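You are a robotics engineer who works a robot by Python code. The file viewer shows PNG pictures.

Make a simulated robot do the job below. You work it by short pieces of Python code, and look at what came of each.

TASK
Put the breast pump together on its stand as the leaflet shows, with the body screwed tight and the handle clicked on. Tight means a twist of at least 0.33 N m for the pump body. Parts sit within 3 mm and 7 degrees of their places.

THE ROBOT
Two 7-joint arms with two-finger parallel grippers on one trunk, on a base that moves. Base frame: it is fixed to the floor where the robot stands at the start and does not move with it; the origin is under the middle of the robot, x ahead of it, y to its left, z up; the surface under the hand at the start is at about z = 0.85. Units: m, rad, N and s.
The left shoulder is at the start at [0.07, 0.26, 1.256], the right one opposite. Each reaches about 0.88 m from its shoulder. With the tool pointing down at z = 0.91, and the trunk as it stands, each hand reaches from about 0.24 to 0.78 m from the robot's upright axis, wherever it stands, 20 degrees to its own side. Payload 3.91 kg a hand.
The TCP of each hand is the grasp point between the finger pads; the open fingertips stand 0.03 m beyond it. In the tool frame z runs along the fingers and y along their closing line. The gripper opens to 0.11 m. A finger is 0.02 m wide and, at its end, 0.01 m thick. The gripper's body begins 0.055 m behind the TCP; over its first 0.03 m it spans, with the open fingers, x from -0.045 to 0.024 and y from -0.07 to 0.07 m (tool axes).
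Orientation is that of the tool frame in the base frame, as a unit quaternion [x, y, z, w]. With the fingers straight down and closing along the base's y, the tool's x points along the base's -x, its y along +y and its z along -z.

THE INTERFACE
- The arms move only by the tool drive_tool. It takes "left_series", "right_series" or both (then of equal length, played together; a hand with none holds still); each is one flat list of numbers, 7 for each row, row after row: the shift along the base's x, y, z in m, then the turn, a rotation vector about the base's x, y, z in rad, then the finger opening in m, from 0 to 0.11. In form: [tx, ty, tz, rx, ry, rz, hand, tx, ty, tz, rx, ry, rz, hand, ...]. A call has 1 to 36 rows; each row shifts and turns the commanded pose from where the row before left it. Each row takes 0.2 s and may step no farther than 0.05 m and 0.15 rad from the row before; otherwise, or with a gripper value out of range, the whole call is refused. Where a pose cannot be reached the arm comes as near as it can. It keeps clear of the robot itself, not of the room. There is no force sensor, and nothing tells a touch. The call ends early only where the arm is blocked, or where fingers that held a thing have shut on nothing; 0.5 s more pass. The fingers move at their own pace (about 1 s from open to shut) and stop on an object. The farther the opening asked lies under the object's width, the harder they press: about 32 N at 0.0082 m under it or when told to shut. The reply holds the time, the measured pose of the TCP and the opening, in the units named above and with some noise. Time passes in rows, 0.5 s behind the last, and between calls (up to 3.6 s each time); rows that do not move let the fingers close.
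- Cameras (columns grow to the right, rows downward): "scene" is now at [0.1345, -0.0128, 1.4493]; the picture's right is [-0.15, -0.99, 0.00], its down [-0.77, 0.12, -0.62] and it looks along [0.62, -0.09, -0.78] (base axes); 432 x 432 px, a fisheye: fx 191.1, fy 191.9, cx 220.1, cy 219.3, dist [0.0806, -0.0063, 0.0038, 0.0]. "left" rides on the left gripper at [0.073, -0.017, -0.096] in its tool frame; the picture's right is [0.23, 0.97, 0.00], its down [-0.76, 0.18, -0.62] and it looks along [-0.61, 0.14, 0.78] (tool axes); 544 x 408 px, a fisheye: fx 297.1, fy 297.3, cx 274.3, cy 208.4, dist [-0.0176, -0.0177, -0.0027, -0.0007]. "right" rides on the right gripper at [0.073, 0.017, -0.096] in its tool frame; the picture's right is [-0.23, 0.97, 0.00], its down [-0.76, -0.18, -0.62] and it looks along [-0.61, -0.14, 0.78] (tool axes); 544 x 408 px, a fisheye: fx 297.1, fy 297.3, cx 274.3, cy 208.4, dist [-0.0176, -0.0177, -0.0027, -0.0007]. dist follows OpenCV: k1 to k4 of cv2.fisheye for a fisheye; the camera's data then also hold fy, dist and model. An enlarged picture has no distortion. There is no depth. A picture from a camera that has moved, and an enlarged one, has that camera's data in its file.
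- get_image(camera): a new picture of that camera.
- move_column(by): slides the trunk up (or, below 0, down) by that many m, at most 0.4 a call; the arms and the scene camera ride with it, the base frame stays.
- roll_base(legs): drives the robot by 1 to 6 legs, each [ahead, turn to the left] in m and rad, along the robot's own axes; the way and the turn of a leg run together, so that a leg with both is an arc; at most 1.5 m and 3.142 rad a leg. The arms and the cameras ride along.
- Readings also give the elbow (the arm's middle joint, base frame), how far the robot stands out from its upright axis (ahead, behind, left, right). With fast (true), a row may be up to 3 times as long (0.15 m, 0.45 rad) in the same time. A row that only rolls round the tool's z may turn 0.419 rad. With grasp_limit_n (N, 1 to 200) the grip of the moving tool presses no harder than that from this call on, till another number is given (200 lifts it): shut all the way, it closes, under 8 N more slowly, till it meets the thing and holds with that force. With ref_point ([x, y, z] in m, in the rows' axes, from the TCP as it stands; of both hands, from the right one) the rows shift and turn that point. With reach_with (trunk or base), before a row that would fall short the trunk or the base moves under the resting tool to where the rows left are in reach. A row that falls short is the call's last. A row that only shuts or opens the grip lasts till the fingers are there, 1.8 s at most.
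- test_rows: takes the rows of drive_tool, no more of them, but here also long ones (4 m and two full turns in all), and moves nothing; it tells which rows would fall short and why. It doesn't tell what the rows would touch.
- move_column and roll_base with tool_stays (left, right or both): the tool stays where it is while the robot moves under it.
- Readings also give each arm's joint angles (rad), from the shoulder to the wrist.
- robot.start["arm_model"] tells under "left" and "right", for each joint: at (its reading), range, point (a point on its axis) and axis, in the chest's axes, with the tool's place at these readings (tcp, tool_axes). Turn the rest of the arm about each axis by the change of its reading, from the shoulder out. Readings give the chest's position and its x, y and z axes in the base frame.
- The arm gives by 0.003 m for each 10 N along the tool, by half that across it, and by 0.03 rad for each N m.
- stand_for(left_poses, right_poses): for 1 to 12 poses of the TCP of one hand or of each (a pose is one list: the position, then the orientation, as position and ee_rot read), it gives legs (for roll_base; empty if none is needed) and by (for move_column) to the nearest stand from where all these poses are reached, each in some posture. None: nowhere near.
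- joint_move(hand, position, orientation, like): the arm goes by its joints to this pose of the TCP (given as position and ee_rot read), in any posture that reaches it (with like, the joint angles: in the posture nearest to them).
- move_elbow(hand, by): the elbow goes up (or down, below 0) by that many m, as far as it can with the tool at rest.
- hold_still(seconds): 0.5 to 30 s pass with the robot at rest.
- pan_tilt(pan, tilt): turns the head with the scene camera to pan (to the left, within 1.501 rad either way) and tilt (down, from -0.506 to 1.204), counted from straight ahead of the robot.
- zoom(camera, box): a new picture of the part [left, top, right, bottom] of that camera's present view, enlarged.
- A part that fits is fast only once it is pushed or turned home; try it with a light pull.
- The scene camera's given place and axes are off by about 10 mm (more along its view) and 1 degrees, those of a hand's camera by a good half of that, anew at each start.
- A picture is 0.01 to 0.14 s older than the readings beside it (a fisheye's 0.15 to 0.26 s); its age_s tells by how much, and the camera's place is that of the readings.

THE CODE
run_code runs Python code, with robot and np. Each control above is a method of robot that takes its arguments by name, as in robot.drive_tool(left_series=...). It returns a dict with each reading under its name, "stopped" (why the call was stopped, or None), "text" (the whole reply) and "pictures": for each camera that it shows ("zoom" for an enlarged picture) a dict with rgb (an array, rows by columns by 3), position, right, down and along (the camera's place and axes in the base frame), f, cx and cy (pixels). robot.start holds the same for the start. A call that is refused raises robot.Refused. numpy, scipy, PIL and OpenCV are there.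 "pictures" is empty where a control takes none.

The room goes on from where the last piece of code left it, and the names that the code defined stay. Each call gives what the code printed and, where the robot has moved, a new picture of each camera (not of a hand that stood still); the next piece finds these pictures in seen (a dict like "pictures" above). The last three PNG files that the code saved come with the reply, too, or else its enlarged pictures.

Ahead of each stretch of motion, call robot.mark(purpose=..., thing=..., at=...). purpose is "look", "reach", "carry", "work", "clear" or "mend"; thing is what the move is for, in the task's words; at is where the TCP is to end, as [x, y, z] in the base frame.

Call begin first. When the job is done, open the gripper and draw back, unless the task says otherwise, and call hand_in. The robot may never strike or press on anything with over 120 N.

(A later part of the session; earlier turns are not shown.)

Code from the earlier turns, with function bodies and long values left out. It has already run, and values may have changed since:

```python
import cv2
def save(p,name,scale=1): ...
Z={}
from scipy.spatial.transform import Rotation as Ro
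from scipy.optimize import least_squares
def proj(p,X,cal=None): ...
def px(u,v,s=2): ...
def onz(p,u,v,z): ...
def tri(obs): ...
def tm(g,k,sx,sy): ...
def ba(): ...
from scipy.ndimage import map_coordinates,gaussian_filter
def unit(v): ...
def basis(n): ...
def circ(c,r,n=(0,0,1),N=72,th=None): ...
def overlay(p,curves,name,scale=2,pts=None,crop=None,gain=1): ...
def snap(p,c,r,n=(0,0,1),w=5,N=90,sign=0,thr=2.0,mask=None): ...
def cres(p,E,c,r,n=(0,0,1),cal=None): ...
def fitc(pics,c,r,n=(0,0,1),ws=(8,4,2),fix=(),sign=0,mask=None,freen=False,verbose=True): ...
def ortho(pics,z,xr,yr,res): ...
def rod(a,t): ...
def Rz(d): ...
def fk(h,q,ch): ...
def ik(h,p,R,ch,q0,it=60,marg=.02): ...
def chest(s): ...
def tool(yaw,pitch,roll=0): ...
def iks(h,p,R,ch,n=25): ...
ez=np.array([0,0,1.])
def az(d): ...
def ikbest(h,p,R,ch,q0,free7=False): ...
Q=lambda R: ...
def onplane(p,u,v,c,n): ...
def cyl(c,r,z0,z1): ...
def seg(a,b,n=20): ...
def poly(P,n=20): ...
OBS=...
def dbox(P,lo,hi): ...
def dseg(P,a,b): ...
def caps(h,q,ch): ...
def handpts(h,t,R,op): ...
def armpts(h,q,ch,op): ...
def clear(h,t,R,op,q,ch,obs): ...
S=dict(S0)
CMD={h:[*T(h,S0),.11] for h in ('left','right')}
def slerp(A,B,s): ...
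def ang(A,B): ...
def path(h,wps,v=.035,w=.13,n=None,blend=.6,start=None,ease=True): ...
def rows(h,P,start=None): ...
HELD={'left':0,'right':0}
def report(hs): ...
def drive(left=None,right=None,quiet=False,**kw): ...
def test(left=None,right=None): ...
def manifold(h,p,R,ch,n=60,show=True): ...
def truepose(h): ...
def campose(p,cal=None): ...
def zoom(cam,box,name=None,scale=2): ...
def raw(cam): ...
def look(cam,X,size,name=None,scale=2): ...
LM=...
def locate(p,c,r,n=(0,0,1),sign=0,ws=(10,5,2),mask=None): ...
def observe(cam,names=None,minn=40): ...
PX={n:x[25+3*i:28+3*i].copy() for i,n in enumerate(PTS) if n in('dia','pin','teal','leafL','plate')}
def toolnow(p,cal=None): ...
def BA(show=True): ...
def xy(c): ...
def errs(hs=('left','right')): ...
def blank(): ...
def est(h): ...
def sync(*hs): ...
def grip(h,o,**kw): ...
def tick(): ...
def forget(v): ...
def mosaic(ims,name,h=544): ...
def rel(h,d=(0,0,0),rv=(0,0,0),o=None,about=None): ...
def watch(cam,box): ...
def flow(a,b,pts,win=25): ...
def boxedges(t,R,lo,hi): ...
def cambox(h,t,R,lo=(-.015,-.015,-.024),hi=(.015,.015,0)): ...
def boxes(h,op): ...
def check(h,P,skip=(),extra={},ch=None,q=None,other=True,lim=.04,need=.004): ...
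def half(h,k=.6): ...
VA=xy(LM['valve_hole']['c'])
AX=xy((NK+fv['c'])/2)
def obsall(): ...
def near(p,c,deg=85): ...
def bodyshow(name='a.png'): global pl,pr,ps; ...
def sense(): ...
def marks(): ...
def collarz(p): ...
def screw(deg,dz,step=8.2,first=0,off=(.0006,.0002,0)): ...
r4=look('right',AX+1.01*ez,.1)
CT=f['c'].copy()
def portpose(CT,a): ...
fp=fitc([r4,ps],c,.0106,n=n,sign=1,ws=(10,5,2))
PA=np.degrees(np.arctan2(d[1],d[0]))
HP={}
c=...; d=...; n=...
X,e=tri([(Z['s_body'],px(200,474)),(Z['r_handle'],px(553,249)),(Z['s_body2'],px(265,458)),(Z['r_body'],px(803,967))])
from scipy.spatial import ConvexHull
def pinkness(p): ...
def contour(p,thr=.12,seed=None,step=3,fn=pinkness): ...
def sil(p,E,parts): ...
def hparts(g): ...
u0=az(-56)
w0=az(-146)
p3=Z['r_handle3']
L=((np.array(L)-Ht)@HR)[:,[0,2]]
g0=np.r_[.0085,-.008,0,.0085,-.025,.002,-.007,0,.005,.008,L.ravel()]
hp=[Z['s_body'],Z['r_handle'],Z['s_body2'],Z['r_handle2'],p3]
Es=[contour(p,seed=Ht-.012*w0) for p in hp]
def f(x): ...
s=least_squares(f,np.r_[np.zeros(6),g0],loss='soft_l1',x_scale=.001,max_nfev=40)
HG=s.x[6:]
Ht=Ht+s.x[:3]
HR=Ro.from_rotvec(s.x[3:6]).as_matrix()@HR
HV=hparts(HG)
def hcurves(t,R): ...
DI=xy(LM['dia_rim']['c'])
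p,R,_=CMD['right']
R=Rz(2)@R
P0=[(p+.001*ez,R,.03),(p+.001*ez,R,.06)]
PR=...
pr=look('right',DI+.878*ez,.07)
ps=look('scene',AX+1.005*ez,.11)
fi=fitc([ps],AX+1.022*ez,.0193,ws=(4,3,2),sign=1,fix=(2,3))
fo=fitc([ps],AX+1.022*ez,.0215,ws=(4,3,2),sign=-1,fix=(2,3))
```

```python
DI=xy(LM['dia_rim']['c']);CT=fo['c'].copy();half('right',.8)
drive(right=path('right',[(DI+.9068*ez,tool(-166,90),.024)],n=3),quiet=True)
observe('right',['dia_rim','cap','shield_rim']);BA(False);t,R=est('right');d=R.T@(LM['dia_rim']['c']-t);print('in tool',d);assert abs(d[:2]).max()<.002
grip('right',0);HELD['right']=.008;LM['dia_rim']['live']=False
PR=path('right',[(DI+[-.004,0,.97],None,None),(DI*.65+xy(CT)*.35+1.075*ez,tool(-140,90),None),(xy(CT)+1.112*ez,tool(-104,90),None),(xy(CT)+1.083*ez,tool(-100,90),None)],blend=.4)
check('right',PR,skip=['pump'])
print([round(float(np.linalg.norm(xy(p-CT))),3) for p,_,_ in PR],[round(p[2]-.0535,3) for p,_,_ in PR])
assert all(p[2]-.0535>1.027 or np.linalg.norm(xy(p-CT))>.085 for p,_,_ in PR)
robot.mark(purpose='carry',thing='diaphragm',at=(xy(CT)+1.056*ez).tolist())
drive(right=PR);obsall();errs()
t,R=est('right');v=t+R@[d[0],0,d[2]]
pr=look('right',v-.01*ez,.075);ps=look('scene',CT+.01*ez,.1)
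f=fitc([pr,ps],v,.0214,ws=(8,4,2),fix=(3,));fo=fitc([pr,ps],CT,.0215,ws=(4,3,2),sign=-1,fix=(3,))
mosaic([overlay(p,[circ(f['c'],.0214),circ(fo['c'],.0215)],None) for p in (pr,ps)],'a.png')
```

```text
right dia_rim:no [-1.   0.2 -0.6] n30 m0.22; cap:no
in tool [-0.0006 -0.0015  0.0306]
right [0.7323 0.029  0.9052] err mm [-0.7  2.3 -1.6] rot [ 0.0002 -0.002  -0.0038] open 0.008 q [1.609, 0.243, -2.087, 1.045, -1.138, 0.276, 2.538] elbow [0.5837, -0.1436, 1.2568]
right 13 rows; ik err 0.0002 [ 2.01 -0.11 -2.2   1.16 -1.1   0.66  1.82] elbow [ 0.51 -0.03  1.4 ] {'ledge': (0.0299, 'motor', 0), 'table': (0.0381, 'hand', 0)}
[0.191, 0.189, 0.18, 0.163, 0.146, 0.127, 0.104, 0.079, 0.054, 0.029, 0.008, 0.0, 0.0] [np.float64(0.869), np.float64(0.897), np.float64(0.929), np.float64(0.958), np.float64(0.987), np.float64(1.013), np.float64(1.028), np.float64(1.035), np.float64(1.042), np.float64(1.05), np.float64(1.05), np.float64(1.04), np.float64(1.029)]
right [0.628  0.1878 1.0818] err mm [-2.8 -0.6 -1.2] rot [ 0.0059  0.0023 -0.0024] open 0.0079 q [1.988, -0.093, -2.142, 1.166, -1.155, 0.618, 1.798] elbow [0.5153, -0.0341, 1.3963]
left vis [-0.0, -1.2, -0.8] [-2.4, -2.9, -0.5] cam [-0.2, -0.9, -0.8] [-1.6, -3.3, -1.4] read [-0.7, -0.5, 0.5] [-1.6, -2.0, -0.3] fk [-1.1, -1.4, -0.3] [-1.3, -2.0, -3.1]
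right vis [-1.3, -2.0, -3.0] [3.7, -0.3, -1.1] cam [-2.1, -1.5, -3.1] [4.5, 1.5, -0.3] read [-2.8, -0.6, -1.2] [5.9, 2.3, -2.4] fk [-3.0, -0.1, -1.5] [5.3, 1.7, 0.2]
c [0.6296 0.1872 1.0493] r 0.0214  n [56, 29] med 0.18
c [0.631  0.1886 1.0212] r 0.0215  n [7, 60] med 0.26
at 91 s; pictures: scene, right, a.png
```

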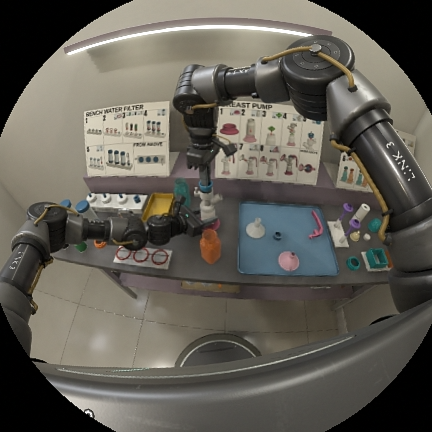

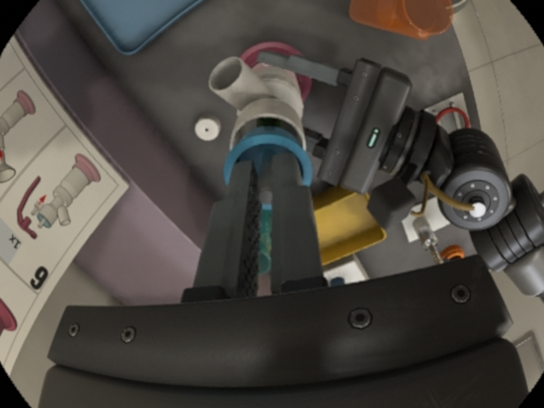

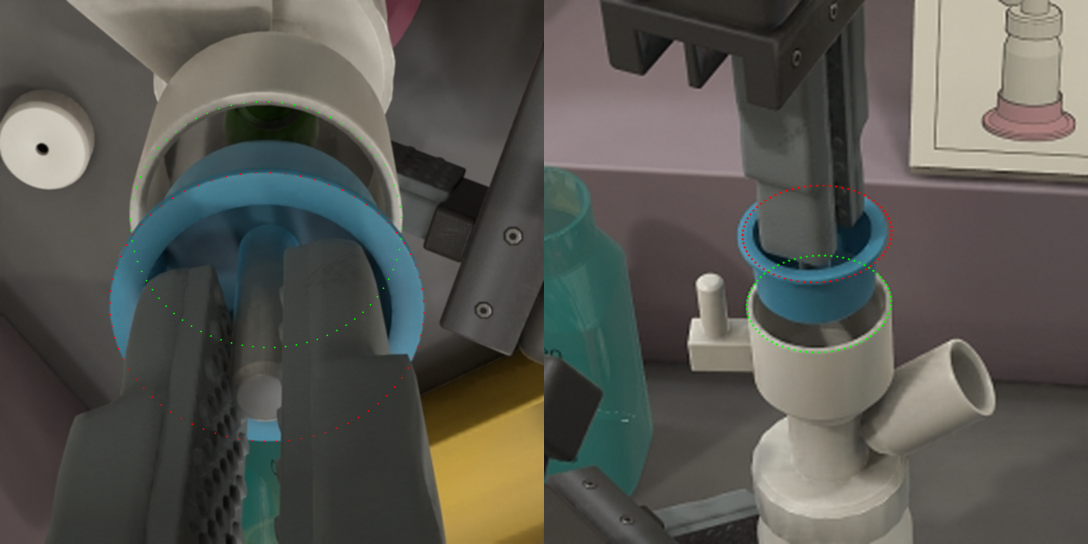

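```python
def addlm(k,pics,c,r,sign,ws=(6,3,2)):
    f=fitc(pics,c,r,sign=sign,ws=ws);LM[k]=dict(c=f['c'],r=f['r'],sign=sign,obs=[(p,E[abs(cres(p,E,f['c'],f['r']))<1.5][::2]) for p,E in f['obs']],live=True);return f
pt=look('left',[.706,.315,.977],.07) if 0 else None
f1=addlm('teal',[Z['s_hand'],Z['l_cap'],look('scene',[.706,.315,.977],.07)],PX['teal'],.0205,0)
f2=addlm('orange',[Z['s_or'],Z['s_stand'],look('scene',[.495,.145,.977],.07)],np.r_[.495,.145,f1['c'][2]],f1['r'],0)
ph=[look('scene',VA+.875*ez,.06),look('left',VA+.875*ez,.06)]
f3=addlm('holder',ph,VA+.875*ez,.011,1)
def reldiff(pics,A,B,prior=None):
    M=[];y=[]
    for p in pics:
        a=locate(p,*A[:3],sign=A[3],ws=A[4] if len(A)>4 else (10,5,2));b=locate(p,*B[:3],sign=B[3],ws=B[4] if len(B)>4 else (10,5,2))
        if a is None or b is None: print(p['cam'],'failed');continue
        print(p['cam'],'A',((a[0]-A[0])*1e3).round(1),len(a[1]),round(a[2],2),'B',((b[0]-B[0])*1e3).round(1),len(b[1]),round(b[2],2));p['loc']=[circ(a[0],A[1],A[2]),circ(b[0],B[1],B[2])]
        for e in basis(A[0]-campose(p)[0]): M.append(e);y.append(e@(a[0]-b[0]))
    M+=list(.1*np.eye(3));y+=list(.1*(A[0]-B[0]))
    d=np.linalg.lstsq(np.array(M),np.array(y),rcond=None)[0];print('A-B mm',(d*1e3).round(2),'res',((np.array(M)@d-y)*1e3).round(1)[:-3]);return d
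dd=reldiff([pr,ps],(f['c']+[0,.0005,0],.0214,ez,0),(fo['c']-[0,.0007,0],.0215,ez,-1,(14,6,2)))
mosaic([overlay(p,p['loc'],None) for p in (pr,ps)]+[overlay(ph[1],[circ(f3['c'],f3['r'])],None)],'a.png',400)
```

```text
c [0.7058 0.3137 0.9781] r 0.0200  n [77, 72, 76] med 0.42
c [0.494  0.1438 0.9789] r 0.0199  n [60, 68, 65] med 0.29
c [ 37.4224 -10.9193 -47.2554] r 0.9620  n [90, 0] med 0.06
right A [ 0.  -0.4 -0.2] 58 0.21 B [-0.5 -0.6 -0.4] 46 0.2
scene A [-0.1  1.   0.3] 68 0.31 B [-0.1  0.7  0.1] 60 0.23
A-B mm [-0.7   0.35 27.72] res [ 0.  0. -0. -0.]
at 91 s; pictures: a.png
```

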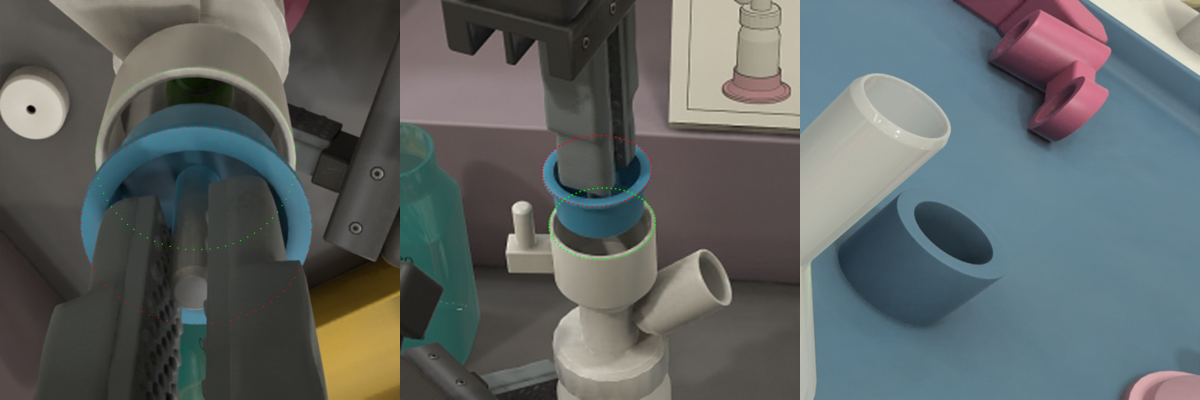

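```python
LM.pop('holder')
a=rel('right',[.0009,-.0006,-.005],[-.002,0,0])
drive(right=path('right',[a,(a[0]-.009*ez,None,None)],v=.005,blend=.2))
assert est('right')[0][2]-CMD['right'][0][2]<.003
drive(right=path('right',[rel('right',[0,0,-.0185])],v=.005));obsall();errs(['right'])
t,R=est('right');v=t+R@[-.0006,0,.0312]
pr=look('right',v-.005*ez,.075);ps=look('scene',CT,.08)
fd=fitc([pr,ps],v,.0214,ws=(6,4,2),fix=(3,))
mosaic([overlay(p,[circ(fd['c'],.0214)],None) for p in (pr,ps)],'a.png',440)
```

```text
right [0.629  0.1876 1.0688] err mm [-2.7 -0.2 -0.2] rot [-0.0008  0.0002  0.0004] open 0.0079 q [1.963, -0.103, -2.152, 1.15, -1.152, 0.606, 1.794] elbow [0.5183, -0.0301, 1.3804]
right [0.6301 0.1882 1.0548] err mm [-1.6  0.4  4.3] rot [ 0.0033 -0.0015 -0.0011] open 0.0079 q [1.937, -0.096, -2.149, 1.157, -1.141, 0.574, 1.801] elbow [0.5236, -0.0293, 1.3741]
right vis [-1.0, -0.3, 4.6] [1.2, -1.0, -1.4] cam [-0.3, -0.5, 4.7] [0.8, -2.4, -2.1] read [-1.6, 0.4, 4.3] [3.3, -1.5, -1.1] fk [-2.1, 0.2, 5.2] [1.9, -1.1, -1.8]
c [0.6309 0.1885 1.0219] r 0.0214  n [43, 62] med 0.43
at 94 s; pictures: scene, right, a.png
```

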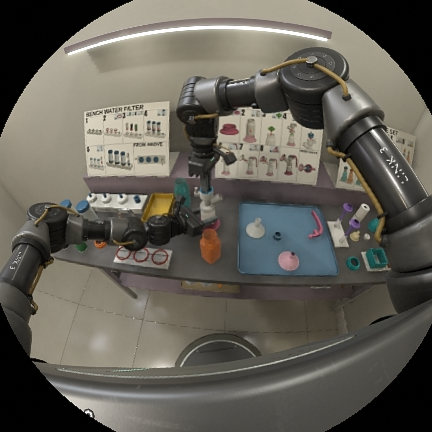

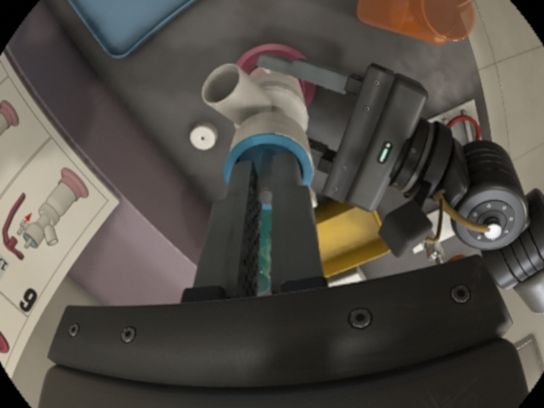

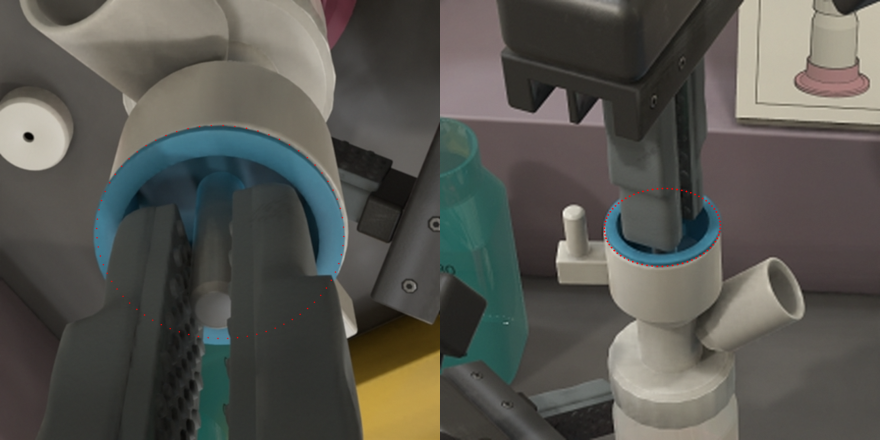

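```python
bx=[205,85,335,215];w0=zoom('right',bx)
robot.mark(purpose='work',thing='diaphragm',at=(xy(CT)+1.058*ez).tolist())
drive(right=path('right',[rel('right',[0,0,.0075])],n=3));w1=zoom('right',bx);obsall();errs()
mosaic([w0['rgb'],w1['rgb'],look('scene',CT,.08)['rgb']],'a.png',380)
```

```text
right [0.6302 0.1885 1.0577] err mm [-1.5  0.7 -0.3] rot [-0.0008  0.0002 -0.0024] open 0.0079 q [1.943, -0.101, -2.149, 1.15, -1.148, 0.585, 1.796] elbow [0.5223, -0.0285, 1.3754]
left vis [-0.1, -1.3, -0.6] [-2.4, -1.9, -1.1] cam [0.1, -1.1, -0.4] [-3.7, -1.1, -2.1] read [-0.7, -0.9, 0.5] [-2.5, -2.9, -3.4] fk [-0.1, -1.4, -0.8] [-1.2, -1.9, -3.1]
right vis [-0.2, 0.2, -0.3] [-2.5, 2.8, -2.5] cam [0.4, 0.6, 0.0] [-1.5, 1.3, -2.6] read [-1.5, 0.7, -0.3] [-0.8, 0.2, -2.4] fk [-1.1, 1.3, -0.1] [-0.8, 1.4, -1.3]
at 95 s; pictures: scene, a.png
```

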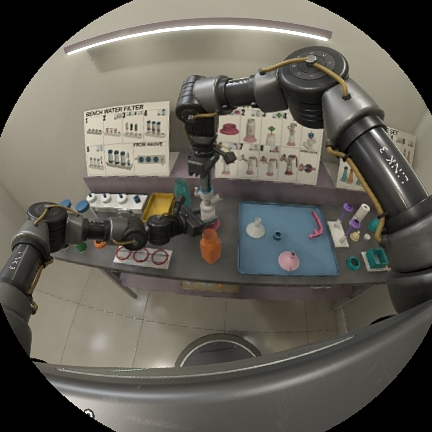

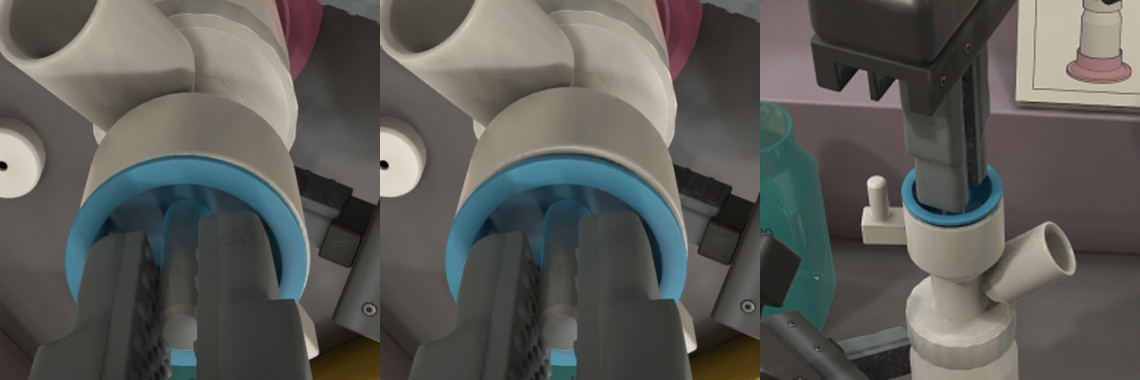

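```python
p,R,o=CMD['right']
drive(right=path('right',[(p+.021*ez,None,None)],n=3)+path('right',[(p+.01*ez,None,None)],n=3,start=(p+.021*ez,R,o)))
assert est('right')[0][2]-CMD['right'][0][2]<.003
drive(right=path('right',[rel('right',[0,0,-.0195])],v=.006));w0=zoom('right',bx);errs(['right'])
drive(right=path('right',[rel('right',[0,0,.0045])],n=2),grasp_limit_n=3,quiet=True);w1=zoom('right',bx)
drive(right=path('right',[rel('right',[0,0,.004])],n=2));w2=zoom('right',bx);errs(['right'])
mosaic([w0['rgb'],w1['rgb'],w2['rgb'],look('scene',CT,.08)['rgb']],'a.png',380)
```

```text
right [0.6317 0.1895 1.0675] err mm [ 0.   1.7 -0.5] rot [-0.0008  0.0002 -0.0024] open 0.0079 q [1.955, -0.105, -2.143, 1.138, -1.166, 0.599, 1.782] elbow [0.5189, -0.0282, 1.3809]
right [0.6302 0.1893 1.0558] err mm [-1.5  1.5  7.3] rot [-0.0011 -0.0026 -0.0024] open 0.0079 q [1.932, -0.099, -2.138, 1.145, -1.155, 0.569, 1.791] elbow [0.5224, -0.0269, 1.3743]
right vis [-2.2, 1.6, 6.9] [0.6, -1.0, -1.7] cam [-2.2, 1.6, 6.9] [0.6, -1.0, -1.7] read [-1.5, 1.5, 7.3] [-1.1, -2.6, -2.4] fk [-1.7, 0.7, 7.6] [3.0, -2.9, -1.9]
right [0.6304 0.189  1.0551] err mm [-1.3  1.2 -1.9] rot [ 0.0018 -0.0028 -0.0024] open 0.0084 q [1.934, -0.096, -2.133, 1.152, -1.161, 0.565, 1.792] elbow [0.5218, -0.0262, 1.3744]
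right vis [-1.6, 0.5, -0.3] [0.2, -2.3, -4.1] cam [-1.6, 0.5, -0.3] [0.2, -2.3, -4.1] read [-1.3, 1.2, -1.9] [1.8, -2.8, -2.4] fk [-2.3, 0.1, -1.2] [0.3, -2.5, -1.7]
at 99 s; pictures: scene, a.png
```

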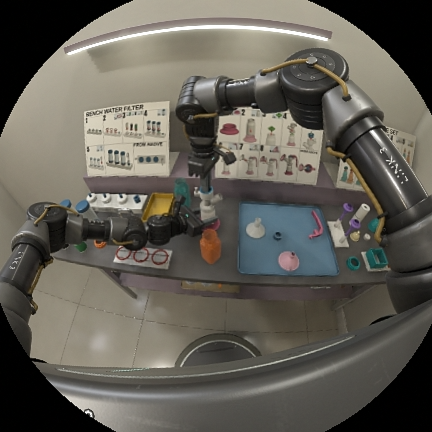

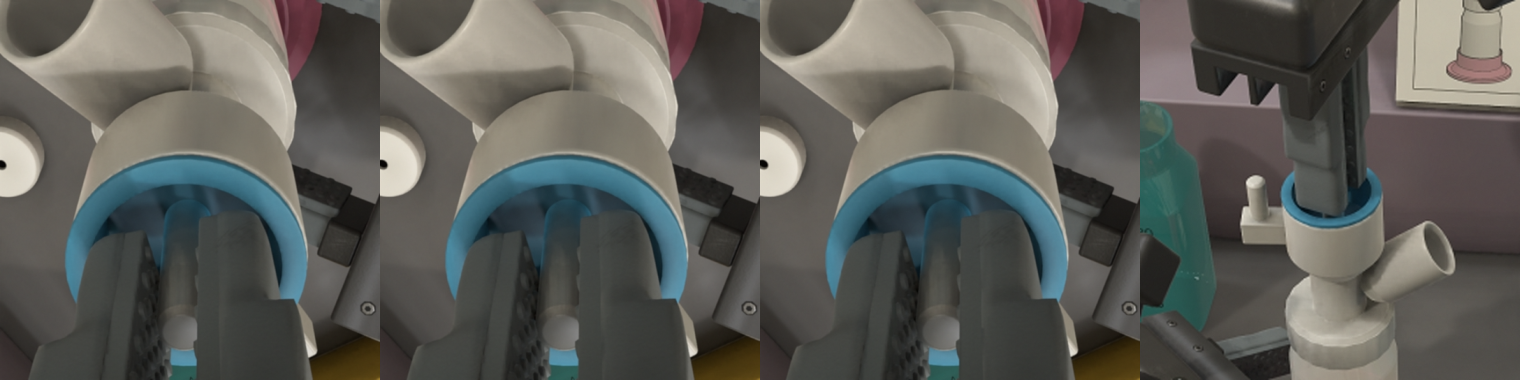

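```python
pp=look('scene',[.68,-.335,.95],.16)
X1,e=tri([(Z['s_handR'],px(393,802)),(Z['r_fL'],px(1048,132)),(Z['r_handle2'],px(110,668))]);print(X1,e)
X2,e=tri([(Z['s_handR'],px(306,696)),(Z['r_handle2'],px(377,979))]);print(X2,e)
pics=[Z['s_handR'],Z['r_handle2'],pp]
a1=addlm('pur1',pics,X1,.0095,1);a2=addlm('pur2',pics,X2,.0095,1)
d1=fitc(pics,a1['c']-.01*ez,.0205);d2=fitc(pics,a2['c']-.01*ez,.0205)
prof=[(0,.0115),(-.009,.0115),(-.0095,.02),(-.012,.02),(-.014,.016),(-.02,.012),(-.03,.007),(-.04,.0045),(-.085,.0045),(-.086,.0075),(-.125,.01)]
cs=[np.concatenate([circ(a['c']+z*ez,r,N=24) for z,r in prof]) for a in (a1,a2)]
mosaic([overlay(Z['s_handR'],cs,None,crop=[220,640,480,864]),overlay(pp,cs,None),overlay(Z['r_handle2'],cs,None,crop=[0,520,760,1088])],'a.png',440)
```

```text
[ 0.6456 -0.3384  0.9817] [0.001  0.0007 0.0005]
[ 0.7225 -0.3285  0.9815] [0.0003 0.0003]
c [ 0.6466 -0.3386  0.982 ] r 0.0095  n [90, 55, 90] med 0.13
c [ 0.7215 -0.3278  0.9821] r 0.0093  n [90, 90, 90] med 0.25
c [ 0.6465 -0.3385  0.972 ] r 0.0206  n [82, 63, 75] med 0.23
c [ 0.7214 -0.3277  0.9722] r 0.0206  n [80, 71, 74] med 0.25
at 99 s; pictures: a.png
```

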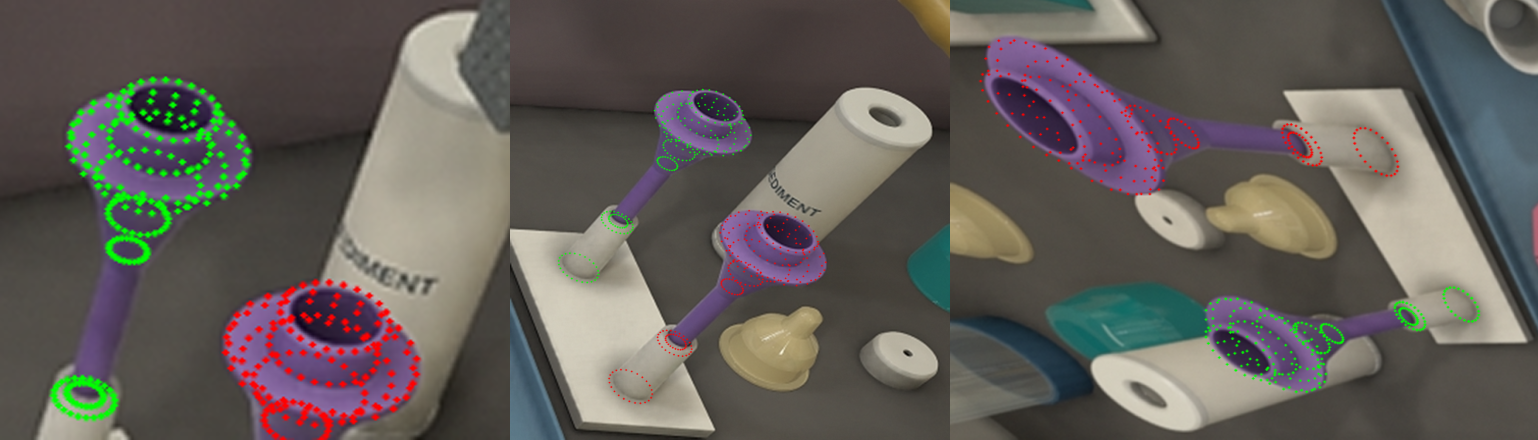

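```python
OBS['purple']=np.concatenate(cs+[cyl(a['c'],.005,.89,.95) for a in (a1,a2)]+[cyl(a['c'],.009,.858,.897) for a in (a1,a2)])
OBS['holder']=cyl(VA,.017,.853,.876)
OBS['trayrim']=poly(np.array([[.45,.05,.864],[.765,.088,.864],[.815,-.268,.864],[.498,-.312,.864],[.45,.05,.864]]),50)
def pumppts(CT,a):
    c,n=portpose(CT,a);b=-az(a)
    return np.concatenate([cyl(CT,.026,.88,.955),cyl(CT,.0215,.99,CT[2]+.002),cyl(CT,.0043,CT[2],CT[2]+.021),cyl(CT+.032*b,.0043,CT[2]-.012,CT[2]+.007),cyl(CT+.032*b,.008,CT[2]-.023,CT[2]-.012)]+[circ(c-n*s,.013,n,16) for s in (0,.01,.02,.03)])
def handlepts(t,R): return np.concatenate([t+np.concatenate([v,(v[:len(v)//2]+v[len(v)//2:])/2])@R.T for v in HV[:2]]+hcurves(t,R)[3:])
CT=np.array([.6308,.1885,1.0215]);PA=-80
OBS['pump']=pumppts(CT,PA)
LL=HG[10:].reshape(-1,2);e0=(LL[3]+LL[4])/2;e1=(LL[5]+LL[6])/2;lv=unit([e1[0]-e0[0],0,e1[1]-e0[1]])
def hgrasp(th,s):
    th=np.radians(th);sd=np.array([0,1.,0]);z=-np.cos(th)*sd+np.sin(th)*lv;x=-(np.sin(th)*sd+np.cos(th)*lv)
    tip=np.array([e0[0],0,e0[1]])+s*lv+sd*(-.0092+.002+.01*np.sin(th))
    return tip-.03*z,np.c_[x,np.cross(z,x),z],tip
def hmount(CT,a): u=-az(a);return CT+.032*u+.0132*ez,np.c_[u,np.cross(ez,u),ez]
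for th,s,dy in ((42,.040,0),(42,.040,-14),(42,.044,-14),(35,.040,-14),(46,.044,-14)):
    gp,gR,tip=hgrasp(th,s);piv=Ht+HR@(tip-.008*lv);p=piv+Rz(dy)@(Ht+HR@gp-piv);R=Rz(dy)@HR@gR
    mt,mR=hmount(CT,PA);f=lambda c:{k:(round(float(v[0]),4),v[1]) for k,v in c.items() if v[0]<.03}
    print(th,s,dy,'tray',f(clear('right',p,R,.026,None,None,{**OBS,'h':handlepts(Ht,HR)[:168]})),'| up',f(clear('right',p+.03*ez,R,.026,None,None,OBS)))
    print('    mount',f(clear('right',mt+mR@gp,mR@gR,.02,None,None,{**OBS,'h':handlepts(mt,mR)[:168]})))
gp,gR,tip=hgrasp(42,.042);piv=Ht+HR@(tip-.008*lv);GP=piv+Rz(-14)@(Ht+HR@gp-piv);GR=Rz(-14)@HR@gR
print(GP,GR);manifold('right',GP,GR,chest(S));print('mount',mt+mR@gp,mR@gR);manifold('right',mt+mR@gp,mR@gR,chest(S));blank()
```

```text
42 0.04 0 tray {'purple': (0.0008, 'body'), 'trayrim': (0.0083, 'tip-1'), 'h': (0.0162, 'fing1'), 'table': (0.0007, 'hand')} | up {'purple': (-0.0044, 'body'), 'trayrim': (0.0225, 'tip-1')}
    mount {'pump': (0.0095, 'fing1'), 'h': (0.0162, 'fing1')}
42 0.04 -14 tray {'purple': (0.0146, 'body'), 'trayrim': (0.0071, 'tip-1'), 'h': (0.0204, 'fing1'), 'table': (0.0007, 'hand')} | up {'purple': (0.0146, 'body'), 'trayrim': (0.0225, 'tip-1')}
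    mount {'pump': (0.0095, 'fing1'), 'h': (0.0162, 'fing1')}
42 0.044 -14 tray {'purple': (0.0156, 'body'), 'trayrim': (0.0075, 'tip-1'), 'h': (0.0232, 'fing1'), 'table': (0.0007, 'hand')} | up {'purple': (0.0156, 'body'), 'trayrim': (0.0228, 'tip-1')}
    mount {'pump': (0.0124, 'fing1'), 'h': (0.0192, 'fing1')}
35 0.04 -14 tray {'purple': (0.0146, 'body'), 'trayrim': (0.0066, 'tip-1'), 'h': (0.0243, 'fing1'), 'table': (0.0007, 'hand')} | up {'purple': (0.0146, 'body'), 'trayrim': (0.0226, 'tip-1')}
    mount {'pump': (0.0121, 'fing1'), 'h': (0.0199, 'fing1')}
46 0.044 -14 tray {'purple': (0.0156, 'body'), 'trayrim': (0.0076, 'tip-1'), 'h': (0.0206, 'fing1'), 'table': (0.0007, 'hand')} | up {'purple': (0.0156, 'body'), 'trayrim': (0.0227, 'tip-1')}
    mount {'pump': (0.0106, 'fing1'), 'h': (0.0168, 'fing1')}
[ 0.7066 -0.248   0.8838] [[-0.7481  0.0264  0.6631]
 [ 0.02    0.9997 -0.0172]
 [-0.6633  0.0004 -0.7483]]
    m0.40 [ 0.2   0.    0.58  1.96 -0.29 -1.41  0.08] [ 0.31 -0.19  0.89] P4 [ 0.515 -0.249  0.985]
    m0.47 [ 0.2   0.07  0.61  1.94 -0.72 -1.4   0.49] [ 0.32 -0.22  0.89] P4 [ 0.52  -0.279  0.992]
    m0.29 [ 0.36 -0.11  0.49  1.92  0.97 -1.38 -1.18] [ 0.35 -0.13  0.91] P4 [ 0.551 -0.174  1.018]
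    m0.27 [ 0.16  0.51  0.26  1.9  -1.19 -1.23  1.48] [ 0.35 -0.36  0.94] P4 [ 0.556 -0.317  1.041]
    m0.49 [ 0.29  0.96 -0.36  1.92 -0.98 -1.04  1.96] [ 0.4  -0.46  1.05] P4 [ 0.572 -0.307  1.072]
    m0.57 [ 0.8   1.17 -1.18  1.94 -0.75 -0.94  2.23] [ 0.45 -0.48  1.14] P4 [ 0.578 -0.294  1.086]
    m0.49 [ 1.46  1.14 -2.07  1.95 -0.55 -0.88  2.44] [ 0.49 -0.46  1.22] P4 [ 0.581 -0.283  1.093]
mount [0.5977 0.2509 0.9904] [[ 0.6874  0.1694  0.7063]
 [-0.0448 -0.9607  0.274 ]
 [ 0.7249 -0.22   -0.6527]]
    m0.35 [ 0.82  0.01 -1.02  1.7  -0.29 -1.66 -1.55] [ 0.47 -0.09  1.01] P4 [0.482 0.126 1.094]
    m0.35 [ 0.82  0.01 -1.03  1.7  -0.27 -1.66 -1.56] [ 0.47 -0.09  1.01] P4 [0.482 0.127 1.094]
    m0.05 [ 0.79 -0.17 -0.67  1.55 -1.42 -1.74 -0.77] [ 0.44 -0.04  1.01] P4 [0.519 0.149 1.134]
    m0.02 [ 0.79 -0.17 -0.66  1.55 -1.44 -1.74 -0.75] [ 0.44 -0.04  1.01] P4 [0.52  0.15  1.135]
    m0.03 [ 1.03 -0.06 -1.57  1.55  1.44 -1.74 -2.72] [ 0.49 -0.05  1.06] P4 [0.43  0.176 1.048]
    m0.02 [ 1.03 -0.06 -1.57  1.55  1.45 -1.74 -2.73] [ 0.49 -0.05  1.06] P4 [0.43  0.176 1.048]
    m0.02 [ 1.03 -0.06 -1.57  1.55  1.45 -1.74 -2.73] [ 0.49 -0.05  1.06] P4 [0.43  0.176 1.048]
    m0.13 [ 1.65 -0.16 -1.94  1.57 -1.34 -0.77  0.49] [ 0.52 -0.    1.27] P4 [0.452 0.206 1.191]
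    m0.02 [ 1.95 -0.38 -2.4   1.64 -0.95 -0.49  0.76] [0.46 0.05 1.36] P4 [0.429 0.203 1.184]
at 99 s; pictures: z.png
```

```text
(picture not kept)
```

```python
def rollinterp(A,B,s,turn):
    """swing the tool's z the short way and roll about it; turn = sign of the roll"""
    ax=np.cross(A[:,2],B[:,2]);a=np.arctan2(np.linalg.norm(ax),A[:,2]@B[:,2]);ax=unit(ax)
    M=(rod(ax,a)@A).T@B;r=np.degrees(np.arctan2(M[1,0],M[0,0]))
    if turn and np.sign(r)!=turn: r+=360*turn
    return rod(ax,a*s)@A@Rz(r*s)
gp,gR,tip=hgrasp(43,.039);piv=Ht+HR@(tip-.008*lv);GP=piv+Rz(-13)@(Ht+HR@gp-piv);GR=Rz(-13)@HR@gR
HELD['right']=0;HELD['left']=0;p,R,_=CMD['right'];PRE=GP+.028*ez-.008*GR[:,2]
st=(p,R,.026)
PR=[st]+path('right',[(p+.035*ez,None,None),([.655,-.03,1.085],slerp(R,GR,.5),.03),(PRE+[-.008,.025,.075],GR,None),(PRE,None,None)],start=st,blend=.45,v=.04)
check('right',PR[3:]);
pl_,Rl,_=CMD['left'];stl=(pl_,Rl,.072);LW=np.array([.625,.375,1.10]);LWR=tool(-65,28)
PL=[stl]+path('left',[(pl_-.06*Rl[:,2]+.01*ez,None,None),([.565,.255,1.075],tool(-42,26),None),(LW,LWR,.05)],start=stl,blend=.45,v=.03)
check('left',PL[4:],other=False)
mt,mR=hmount(CT,PA);MP=mt+mR@gp;MR=mR@gR
def carryH(GP,GR,MP,MR,o=0):
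    a=GP+[-.01,.03,.12];b=MP+[-.02,-.01,.10];w=[(GP+.03*ez,GR,o),(a,GR,o)]
    for s in np.linspace(0,1,9)[1:]: w.append((a+(b-a)*s**1.5+ez*.075*np.sin(np.pi*s**.8)+np.array([-.04,0,0])*np.sin(np.pi*s),rollinterp(GR,MR,min(1,s*1.1),-1),o))
    return path('right',w+[(MP+.029*ez,MR,o)],start=(GP,GR,o),blend=.4,w=.14)
PC=carryH(GP,GR,MP,MR);q=check('right',PR[3:]+[(GP,GR,.03)]+PC,other=False,need=None)
test(right=PR+[(GP,GR,.03)]+PC,left=PL);blank()
```

```text
right 15 rows; ik err 0.0002 [ 1.04  1.23 -1.4   2.04 -0.83 -0.93  2.38] elbow [ 0.46 -0.49  1.18] {'purple': (0.0132, 'body', 14), 'pump': (0.0338, 'tip1', 0), 'trayrim': (0.0257, 'tip-1', 14), 'table': (0.0346, 'hand', 14)}
left 11 rows; ik err 0.0002 [ 1.54  0.63 -1.58  1.25 -0.67  0.73 -2.09] elbow [0.26 0.57 1.25] {'orange': (0.0339, 'fing1', 0), 'pump': (0.0228, 'tip-1', 1)}
right 48 rows; ik err 0.0002 [ 1.84 -0.2  -2.07  1.63 -1.22 -0.59  0.58] elbow [0.51 0.01 1.34] {'purple': (0.0132, 'body', 14), 'pump': (0.0157, 'fing1', 47), 'trayrim': (0.0055, 'tip-1', 15), 'table': (0.0007, 'hand', 15)}
every row is in reach
at 99 s; pictures: scene, z.png
```

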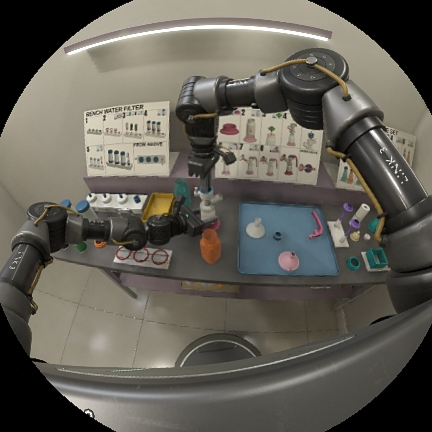

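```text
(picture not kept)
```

```python
robot.mark(purpose='clear',thing='diaphragm',at=(p+.035*ez).tolist())
drive(right=[st],left=[stl],grasp_limit_n=200,quiet=True)
robot.mark(purpose='reach',thing='handle',at=GP.tolist())
drive(right=PR[1:],left=[stl]*3+PL[1:]);obsall();errs()
def hfit(pics,t,R,keep=None,sig=(.004,.05),thr=.12,show=True):
    x=np.zeros(6)
    Es=[contour(p,thr) for p in pics]
    pose=lambda x:(t+x[:3],Ro.from_rotvec(x[3:]).as_matrix()@R)
    for lim in (.004,.0015,.0007):
        tt,RR=pose(x);V=[tt+v@RR.T for v in HV]
        sc=[np.linalg.norm(t-p['position'])/p['f'] for p in pics]
        Ek=[E[abs(sil(p,E,V))*s<lim] for p,E,s in zip(pics,Es,sc)]
        def f(x):
            tt,RR=pose(x);V=[tt+v@RR.T for v in HV]
            return np.r_[np.concatenate([sil(p,E,V)*s/.0003 for p,E,s in zip(pics,Ek,sc)]),x[:3]/sig[0],x[3:]/sig[1]]
        s=least_squares(f,x,loss='cauchy',f_scale=lim/.001,x_scale=.001,max_nfev=30);x=s.x
    if show: print('hfit',(x*1e3).round(1),[len(E) for E in Ek],'med mm %.2f'%(np.median(abs(s.fun))*.3))
    return pose(x)
pr=look('right',Ht+HR@[.01,0,-.035],.15);ps=look('scene',Ht+HR@[.01,0,-.04],.16)
Ht2,HR2=hfit([pr],Ht,HR,sig=(.0007,.01))
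pl=look('left',CT-.005*ez,.11);pc=look('scene',CT-.005*ez,.11)
fd=fitc([pl,pc],CT+.002*ez,.0214,ws=(6,4,2),freen=True)
mosaic([overlay(pr,hcurves(Ht2,HR2),None)]+[overlay(p,[circ(fd['c'],fd['r'],fd['n'])],None) for p in (pl,pc)],'a.png',480)
```

```text
left [0.624  0.3741 1.0997] err mm [-1.  -0.9 -0.3] rot [-0.0037  0.0012  0.0016] open 0.0507 q [1.752, 0.611, -2.114, 1.323, -0.049, 0.787, -1.705] elbow [0.2634, 0.5703, 1.2996]
right [ 0.6983 -0.2482  0.9165] err mm [ 0.5  0.6 -1. ] rot [ 0.0014  0.0017 -0.0011] open 0.0286 q [1.59, 1.168, -2.145, 2.044, -0.632, -0.89, 2.501] elbow [0.4904, -0.4668, 1.2448]
left vis [-0.3, -1.5, -0.3] [-4.8, 3.1, 1.7] cam [-0.5, -1.8, -0.6] [-5.0, 2.9, 3.1] read [-1.0, -0.9, -0.3] [-3.7, 1.2, 1.6] fk [-1.9, -1.6, 1.1] [-3.3, -0.1, 3.1]
right vis [1.0, 0.0, -0.8] [2.5, 4.0, -1.8] cam [1.0, 0.0, -0.8] [2.5, 4.0, -1.8] read [0.5, 0.6, -1.0] [1.4, 1.7, -1.1] fk [-0.5, 0.4, 0.4] [2.4, 1.9, 0.1]
hfit [ 0.7 -0.4  0.2  8.4 -2.5 -0.9] [283] med mm 0.11
c [0.6311 0.1883 1.0235] r 0.0217 [0.0002 0.0294 0.9996] n [73, 78] med 0.22
at 104 s; pictures: scene, right, left, a.png
```

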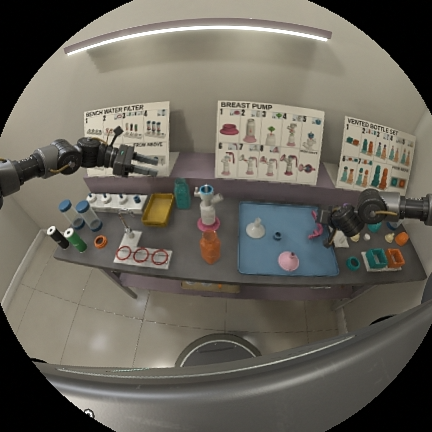

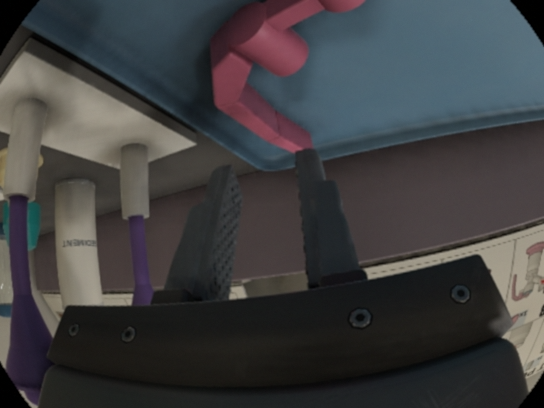

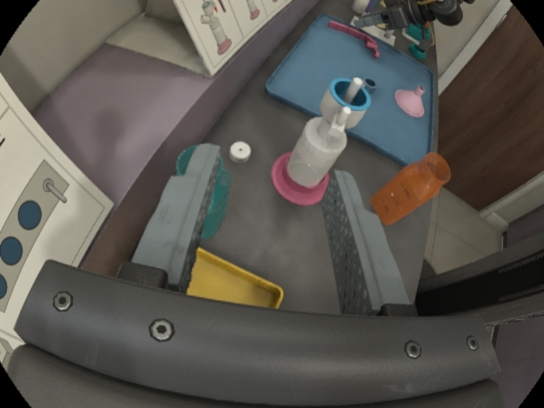

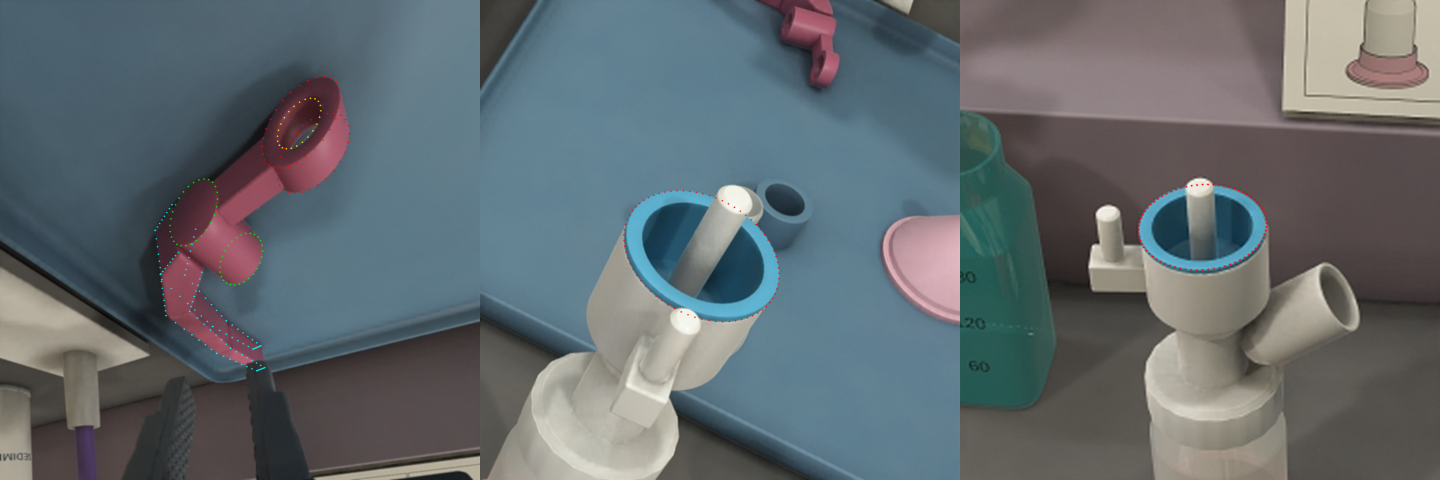

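```python
STEM,e=tri([(pl,px(734-480,198,480/544)),(pc,px(1199-960,186,480/432))]);print('stem',STEM,e)
PIN,e=tri([(pl,px(686-480,319,480/544)),(pc,px(1107-960,212,480/432))]);print('pin',PIN,e,np.linalg.norm(xy(PIN-STEM)),np.degrees(np.arctan2(*(PIN-STEM)[[1,0]])))
half('right',.6)
drive(right=path('right',[(GP+.0005*ez,GR,None)],n=4))
assert abs(est('right')[0]-CMD['right'][0]).max()<.003
grip('right',0);HELD['right']=.009
t,R=est('right');HI=(-gR.T@gp,gR.T)
def hin(): t,R=toolnow(raw('right'));return t+R@HI[0],R@HI[1]
a,B=hin();pr=look('right',a+B@[.005,0,-.025],.13);ps=look('scene',a+B@[.01,0,-.04],.16)
mosaic([overlay(p,hcurves(a,B),None) for p in (pr,ps)],'a.png',480)
```

```text
stem [0.6312 0.1883 1.0411] [0.0003 0.0003]
pin [0.6248 0.219  1.0296] [0.0004 0.0004] 0.031412307171129826 101.86074107805523
right [ 0.7026 -0.2484  0.8852] err mm [-0.6  0.5  1.1] rot [ 0.0014  0.0017 -0.0011] open 0.0286 q [1.491, 1.143, -2.155, 1.97, -0.463, -0.895, 2.393] elbow [0.4911, -0.4638, 1.2262]
right [ 0.7019 -0.2497  0.8833] err mm [-1.3 -0.8 -0.8] rot [ 0.0014  0.0017 -0.0011] open 0.0084 q [1.492, 1.143, -2.154, 1.97, -0.468, -0.894, 2.395] elbow [0.4911, -0.4638, 1.2262]
at 106 s; pictures: scene, right, a.png
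```

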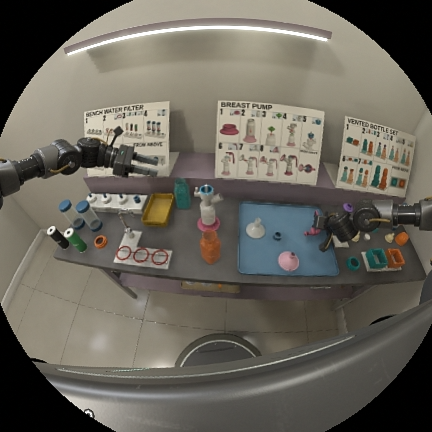

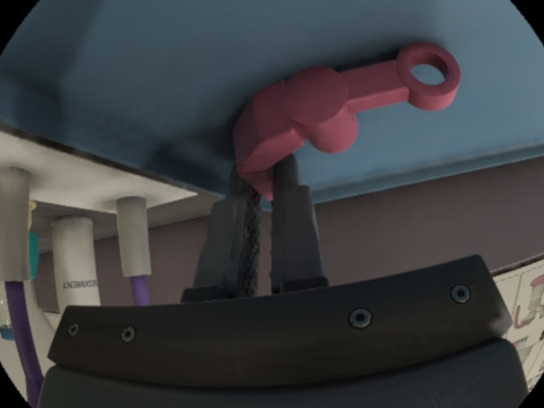

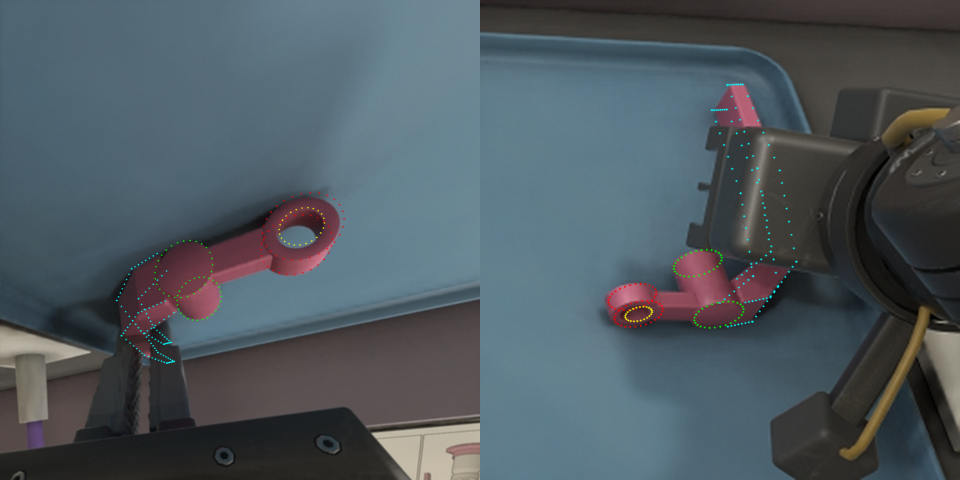

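```python
from scipy.spatial import cKDTree
pr=zoom('right',[225,25,475,205])
a,B=hfit([pr,ps],a,B);t,R=toolnow(raw('right'));HI=(R.T@(a-t),R.T@B)
CT=np.array([.6311,.1883,1.0218]);PA=-79;OBS['pump']=pumppts(CT,PA)
mt,mR=hmount(CT,PA);MR=mR@HI[1].T;MP=mt-MR@HI[0]
PC=carryH(CMD['right'][0],CMD['right'][1],MP,MR)
check('right',PC[1:])
def heldcheck(P,pts,skip=(),oh='left'):
    obs={k:v for k,v in OBS.items() if k not in skip}
    if oh: obs['other']=armpts(oh,S[oh+'_joint angles'],chest(S),S[oh+'_opening'])
    out={}
    for k,v in obs.items():
        tr=cKDTree(v);d=[tr.query(p+pts@R.T)[0].min() for p,R,_ in P];out[k]=(round(float(min(d)),4),int(np.argmin(d)))
    print('held',{k:v for k,v in out.items() if v[1]>=0 and v[0]<.05});return min(v[0] for v in out.values())
assert heldcheck(PC,handlepts(*HI))>.005
test(right=PC)
robot.mark(purpose='carry',thing='handle',at=MP.tolist())
drive(right=PC);obsall();errs()
a,B=hin();pr=zoom('right',[225,5,495,215]);pl=look('left',CT+[-.004,.02,.012],.1);ps=look('scene',CT+[-.004,.02,.012],.11)
mosaic([overlay(p,hcurves(a,B)[:3]+[np.array([STEM,PIN])],None) for p in (pr,pl,ps)],'a.png')
```

```text
hfit [  1.8   0.7  -0.4 -13.    7.5 -19.9] [353, 67] med mm 0.13
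right 31 rows; ik err 0.0002 [ 1.84 -0.21 -2.07  1.63 -1.22 -0.57  0.57] elbow [0.51 0.01 1.34] {'purple': (0.0186, 'body', 0), 'pump': (0.0128, 'fing1', 30)}
held {'pump': (0.0025, 26), 'trayrim': (0.0251, 0)}
Traceback (most recent call last):
  File "code68", line 16, in <module>
    assert heldcheck(PC,handlepts(*HI))>.005
           ^^^^^^^^^^^^^^^^^^^^^^^^^^^^^^^^^
AssertionError
at 106 s; pictures: 893_zoom.png
```

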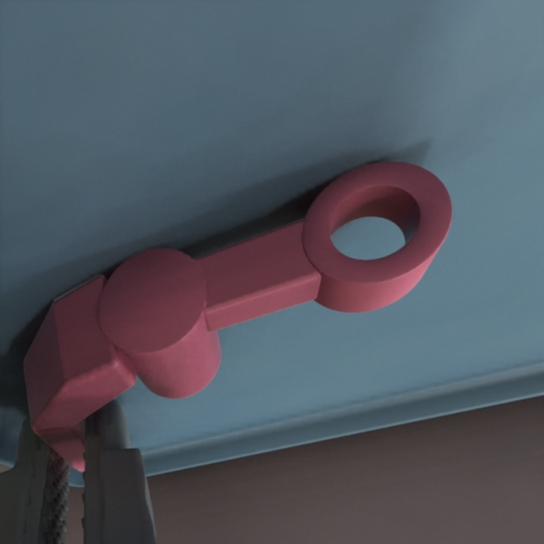

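```python
def carryH(GP,GR,MP,MR,o=0):
    a=GP+[-.01,.03,.12];b=MP+[-.025,.005,.085];w=[(GP+.03*ez,GR,o),(a,GR,o)]
    for s in np.linspace(0,1,9)[1:]: w.append((a+(b-a)*s**1.15+ez*.07*np.sin(np.pi*s**.9)+np.array([-.06,0,0])*np.sin(np.pi*s),rollinterp(GR,MR,min(1,s*1.1),-1),o))
    return path('right',w+[(MP+.027*ez,MR,o)],start=(GP,GR,o),blend=.4,w=.14)
PC=carryH(CMD['right'][0],CMD['right'][1],MP,MR)
check('right',PC[1:]);assert heldcheck(PC[:-2],handlepts(*HI))>.012
test(right=PC)
robot.mark(purpose='carry',thing='handle',at=MP.tolist())
drive(right=PC);obsall();errs()
a,B=hin();pr=zoom('right',[225,5,495,215]);pl=look('left',CT+[-.004,.02,.012],.1);ps=look('scene',CT+[-.004,.02,.012],.11)
mosaic([overlay(p,hcurves(a,B)[:3]+[np.array([STEM,PIN])],None) for p in (pr,pl,ps)],'a.png')
```

```text
right 30 rows; ik err 0.0024 [ 1.84 -0.2  -2.07  1.63 -1.22 -0.57  0.57] elbow [0.51 0.01 1.34] {'purple': (0.0187, 'body', 0), 'pump': (0.0122, 'fing1', 29)}
held {'pump': (0.0177, 25), 'trayrim': (0.0251, 0)}
every row is in reach
right [0.5952 0.2521 1.0214] err mm [-1.7  3.  -1. ] rot [0.0009 0.0002 0.0022] open 0.0083 q [1.873, -0.229, -2.122, 1.642, -1.173, -0.545, 0.597] elbow [0.4975, 0.0166, 1.3492]
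left vis [-2.3, -2.1, 1.1] [-6.1, 0.2, 2.1] cam [-2.3, -2.1, 1.1] [-6.1, 0.2, 2.1] read [-0.8, -0.4, 0.0] [-3.7, 1.2, 1.6] fk [-1.4, 1.0, 0.2] [-3.2, 1.0, 4.5]
right vis [-2.1, 0.5, -1.7] [2.2, -2.2, 0.2] cam [-2.1, 0.5, -1.7] [2.2, -2.2, 0.2] read [-1.7, 3.0, -1.0] [0.9, 0.2, 2.2] fk [-1.5, 3.6, -1.3] [2.9, 0.3, 2.9]
at 113 s; pictures: scene, right, a.png
```

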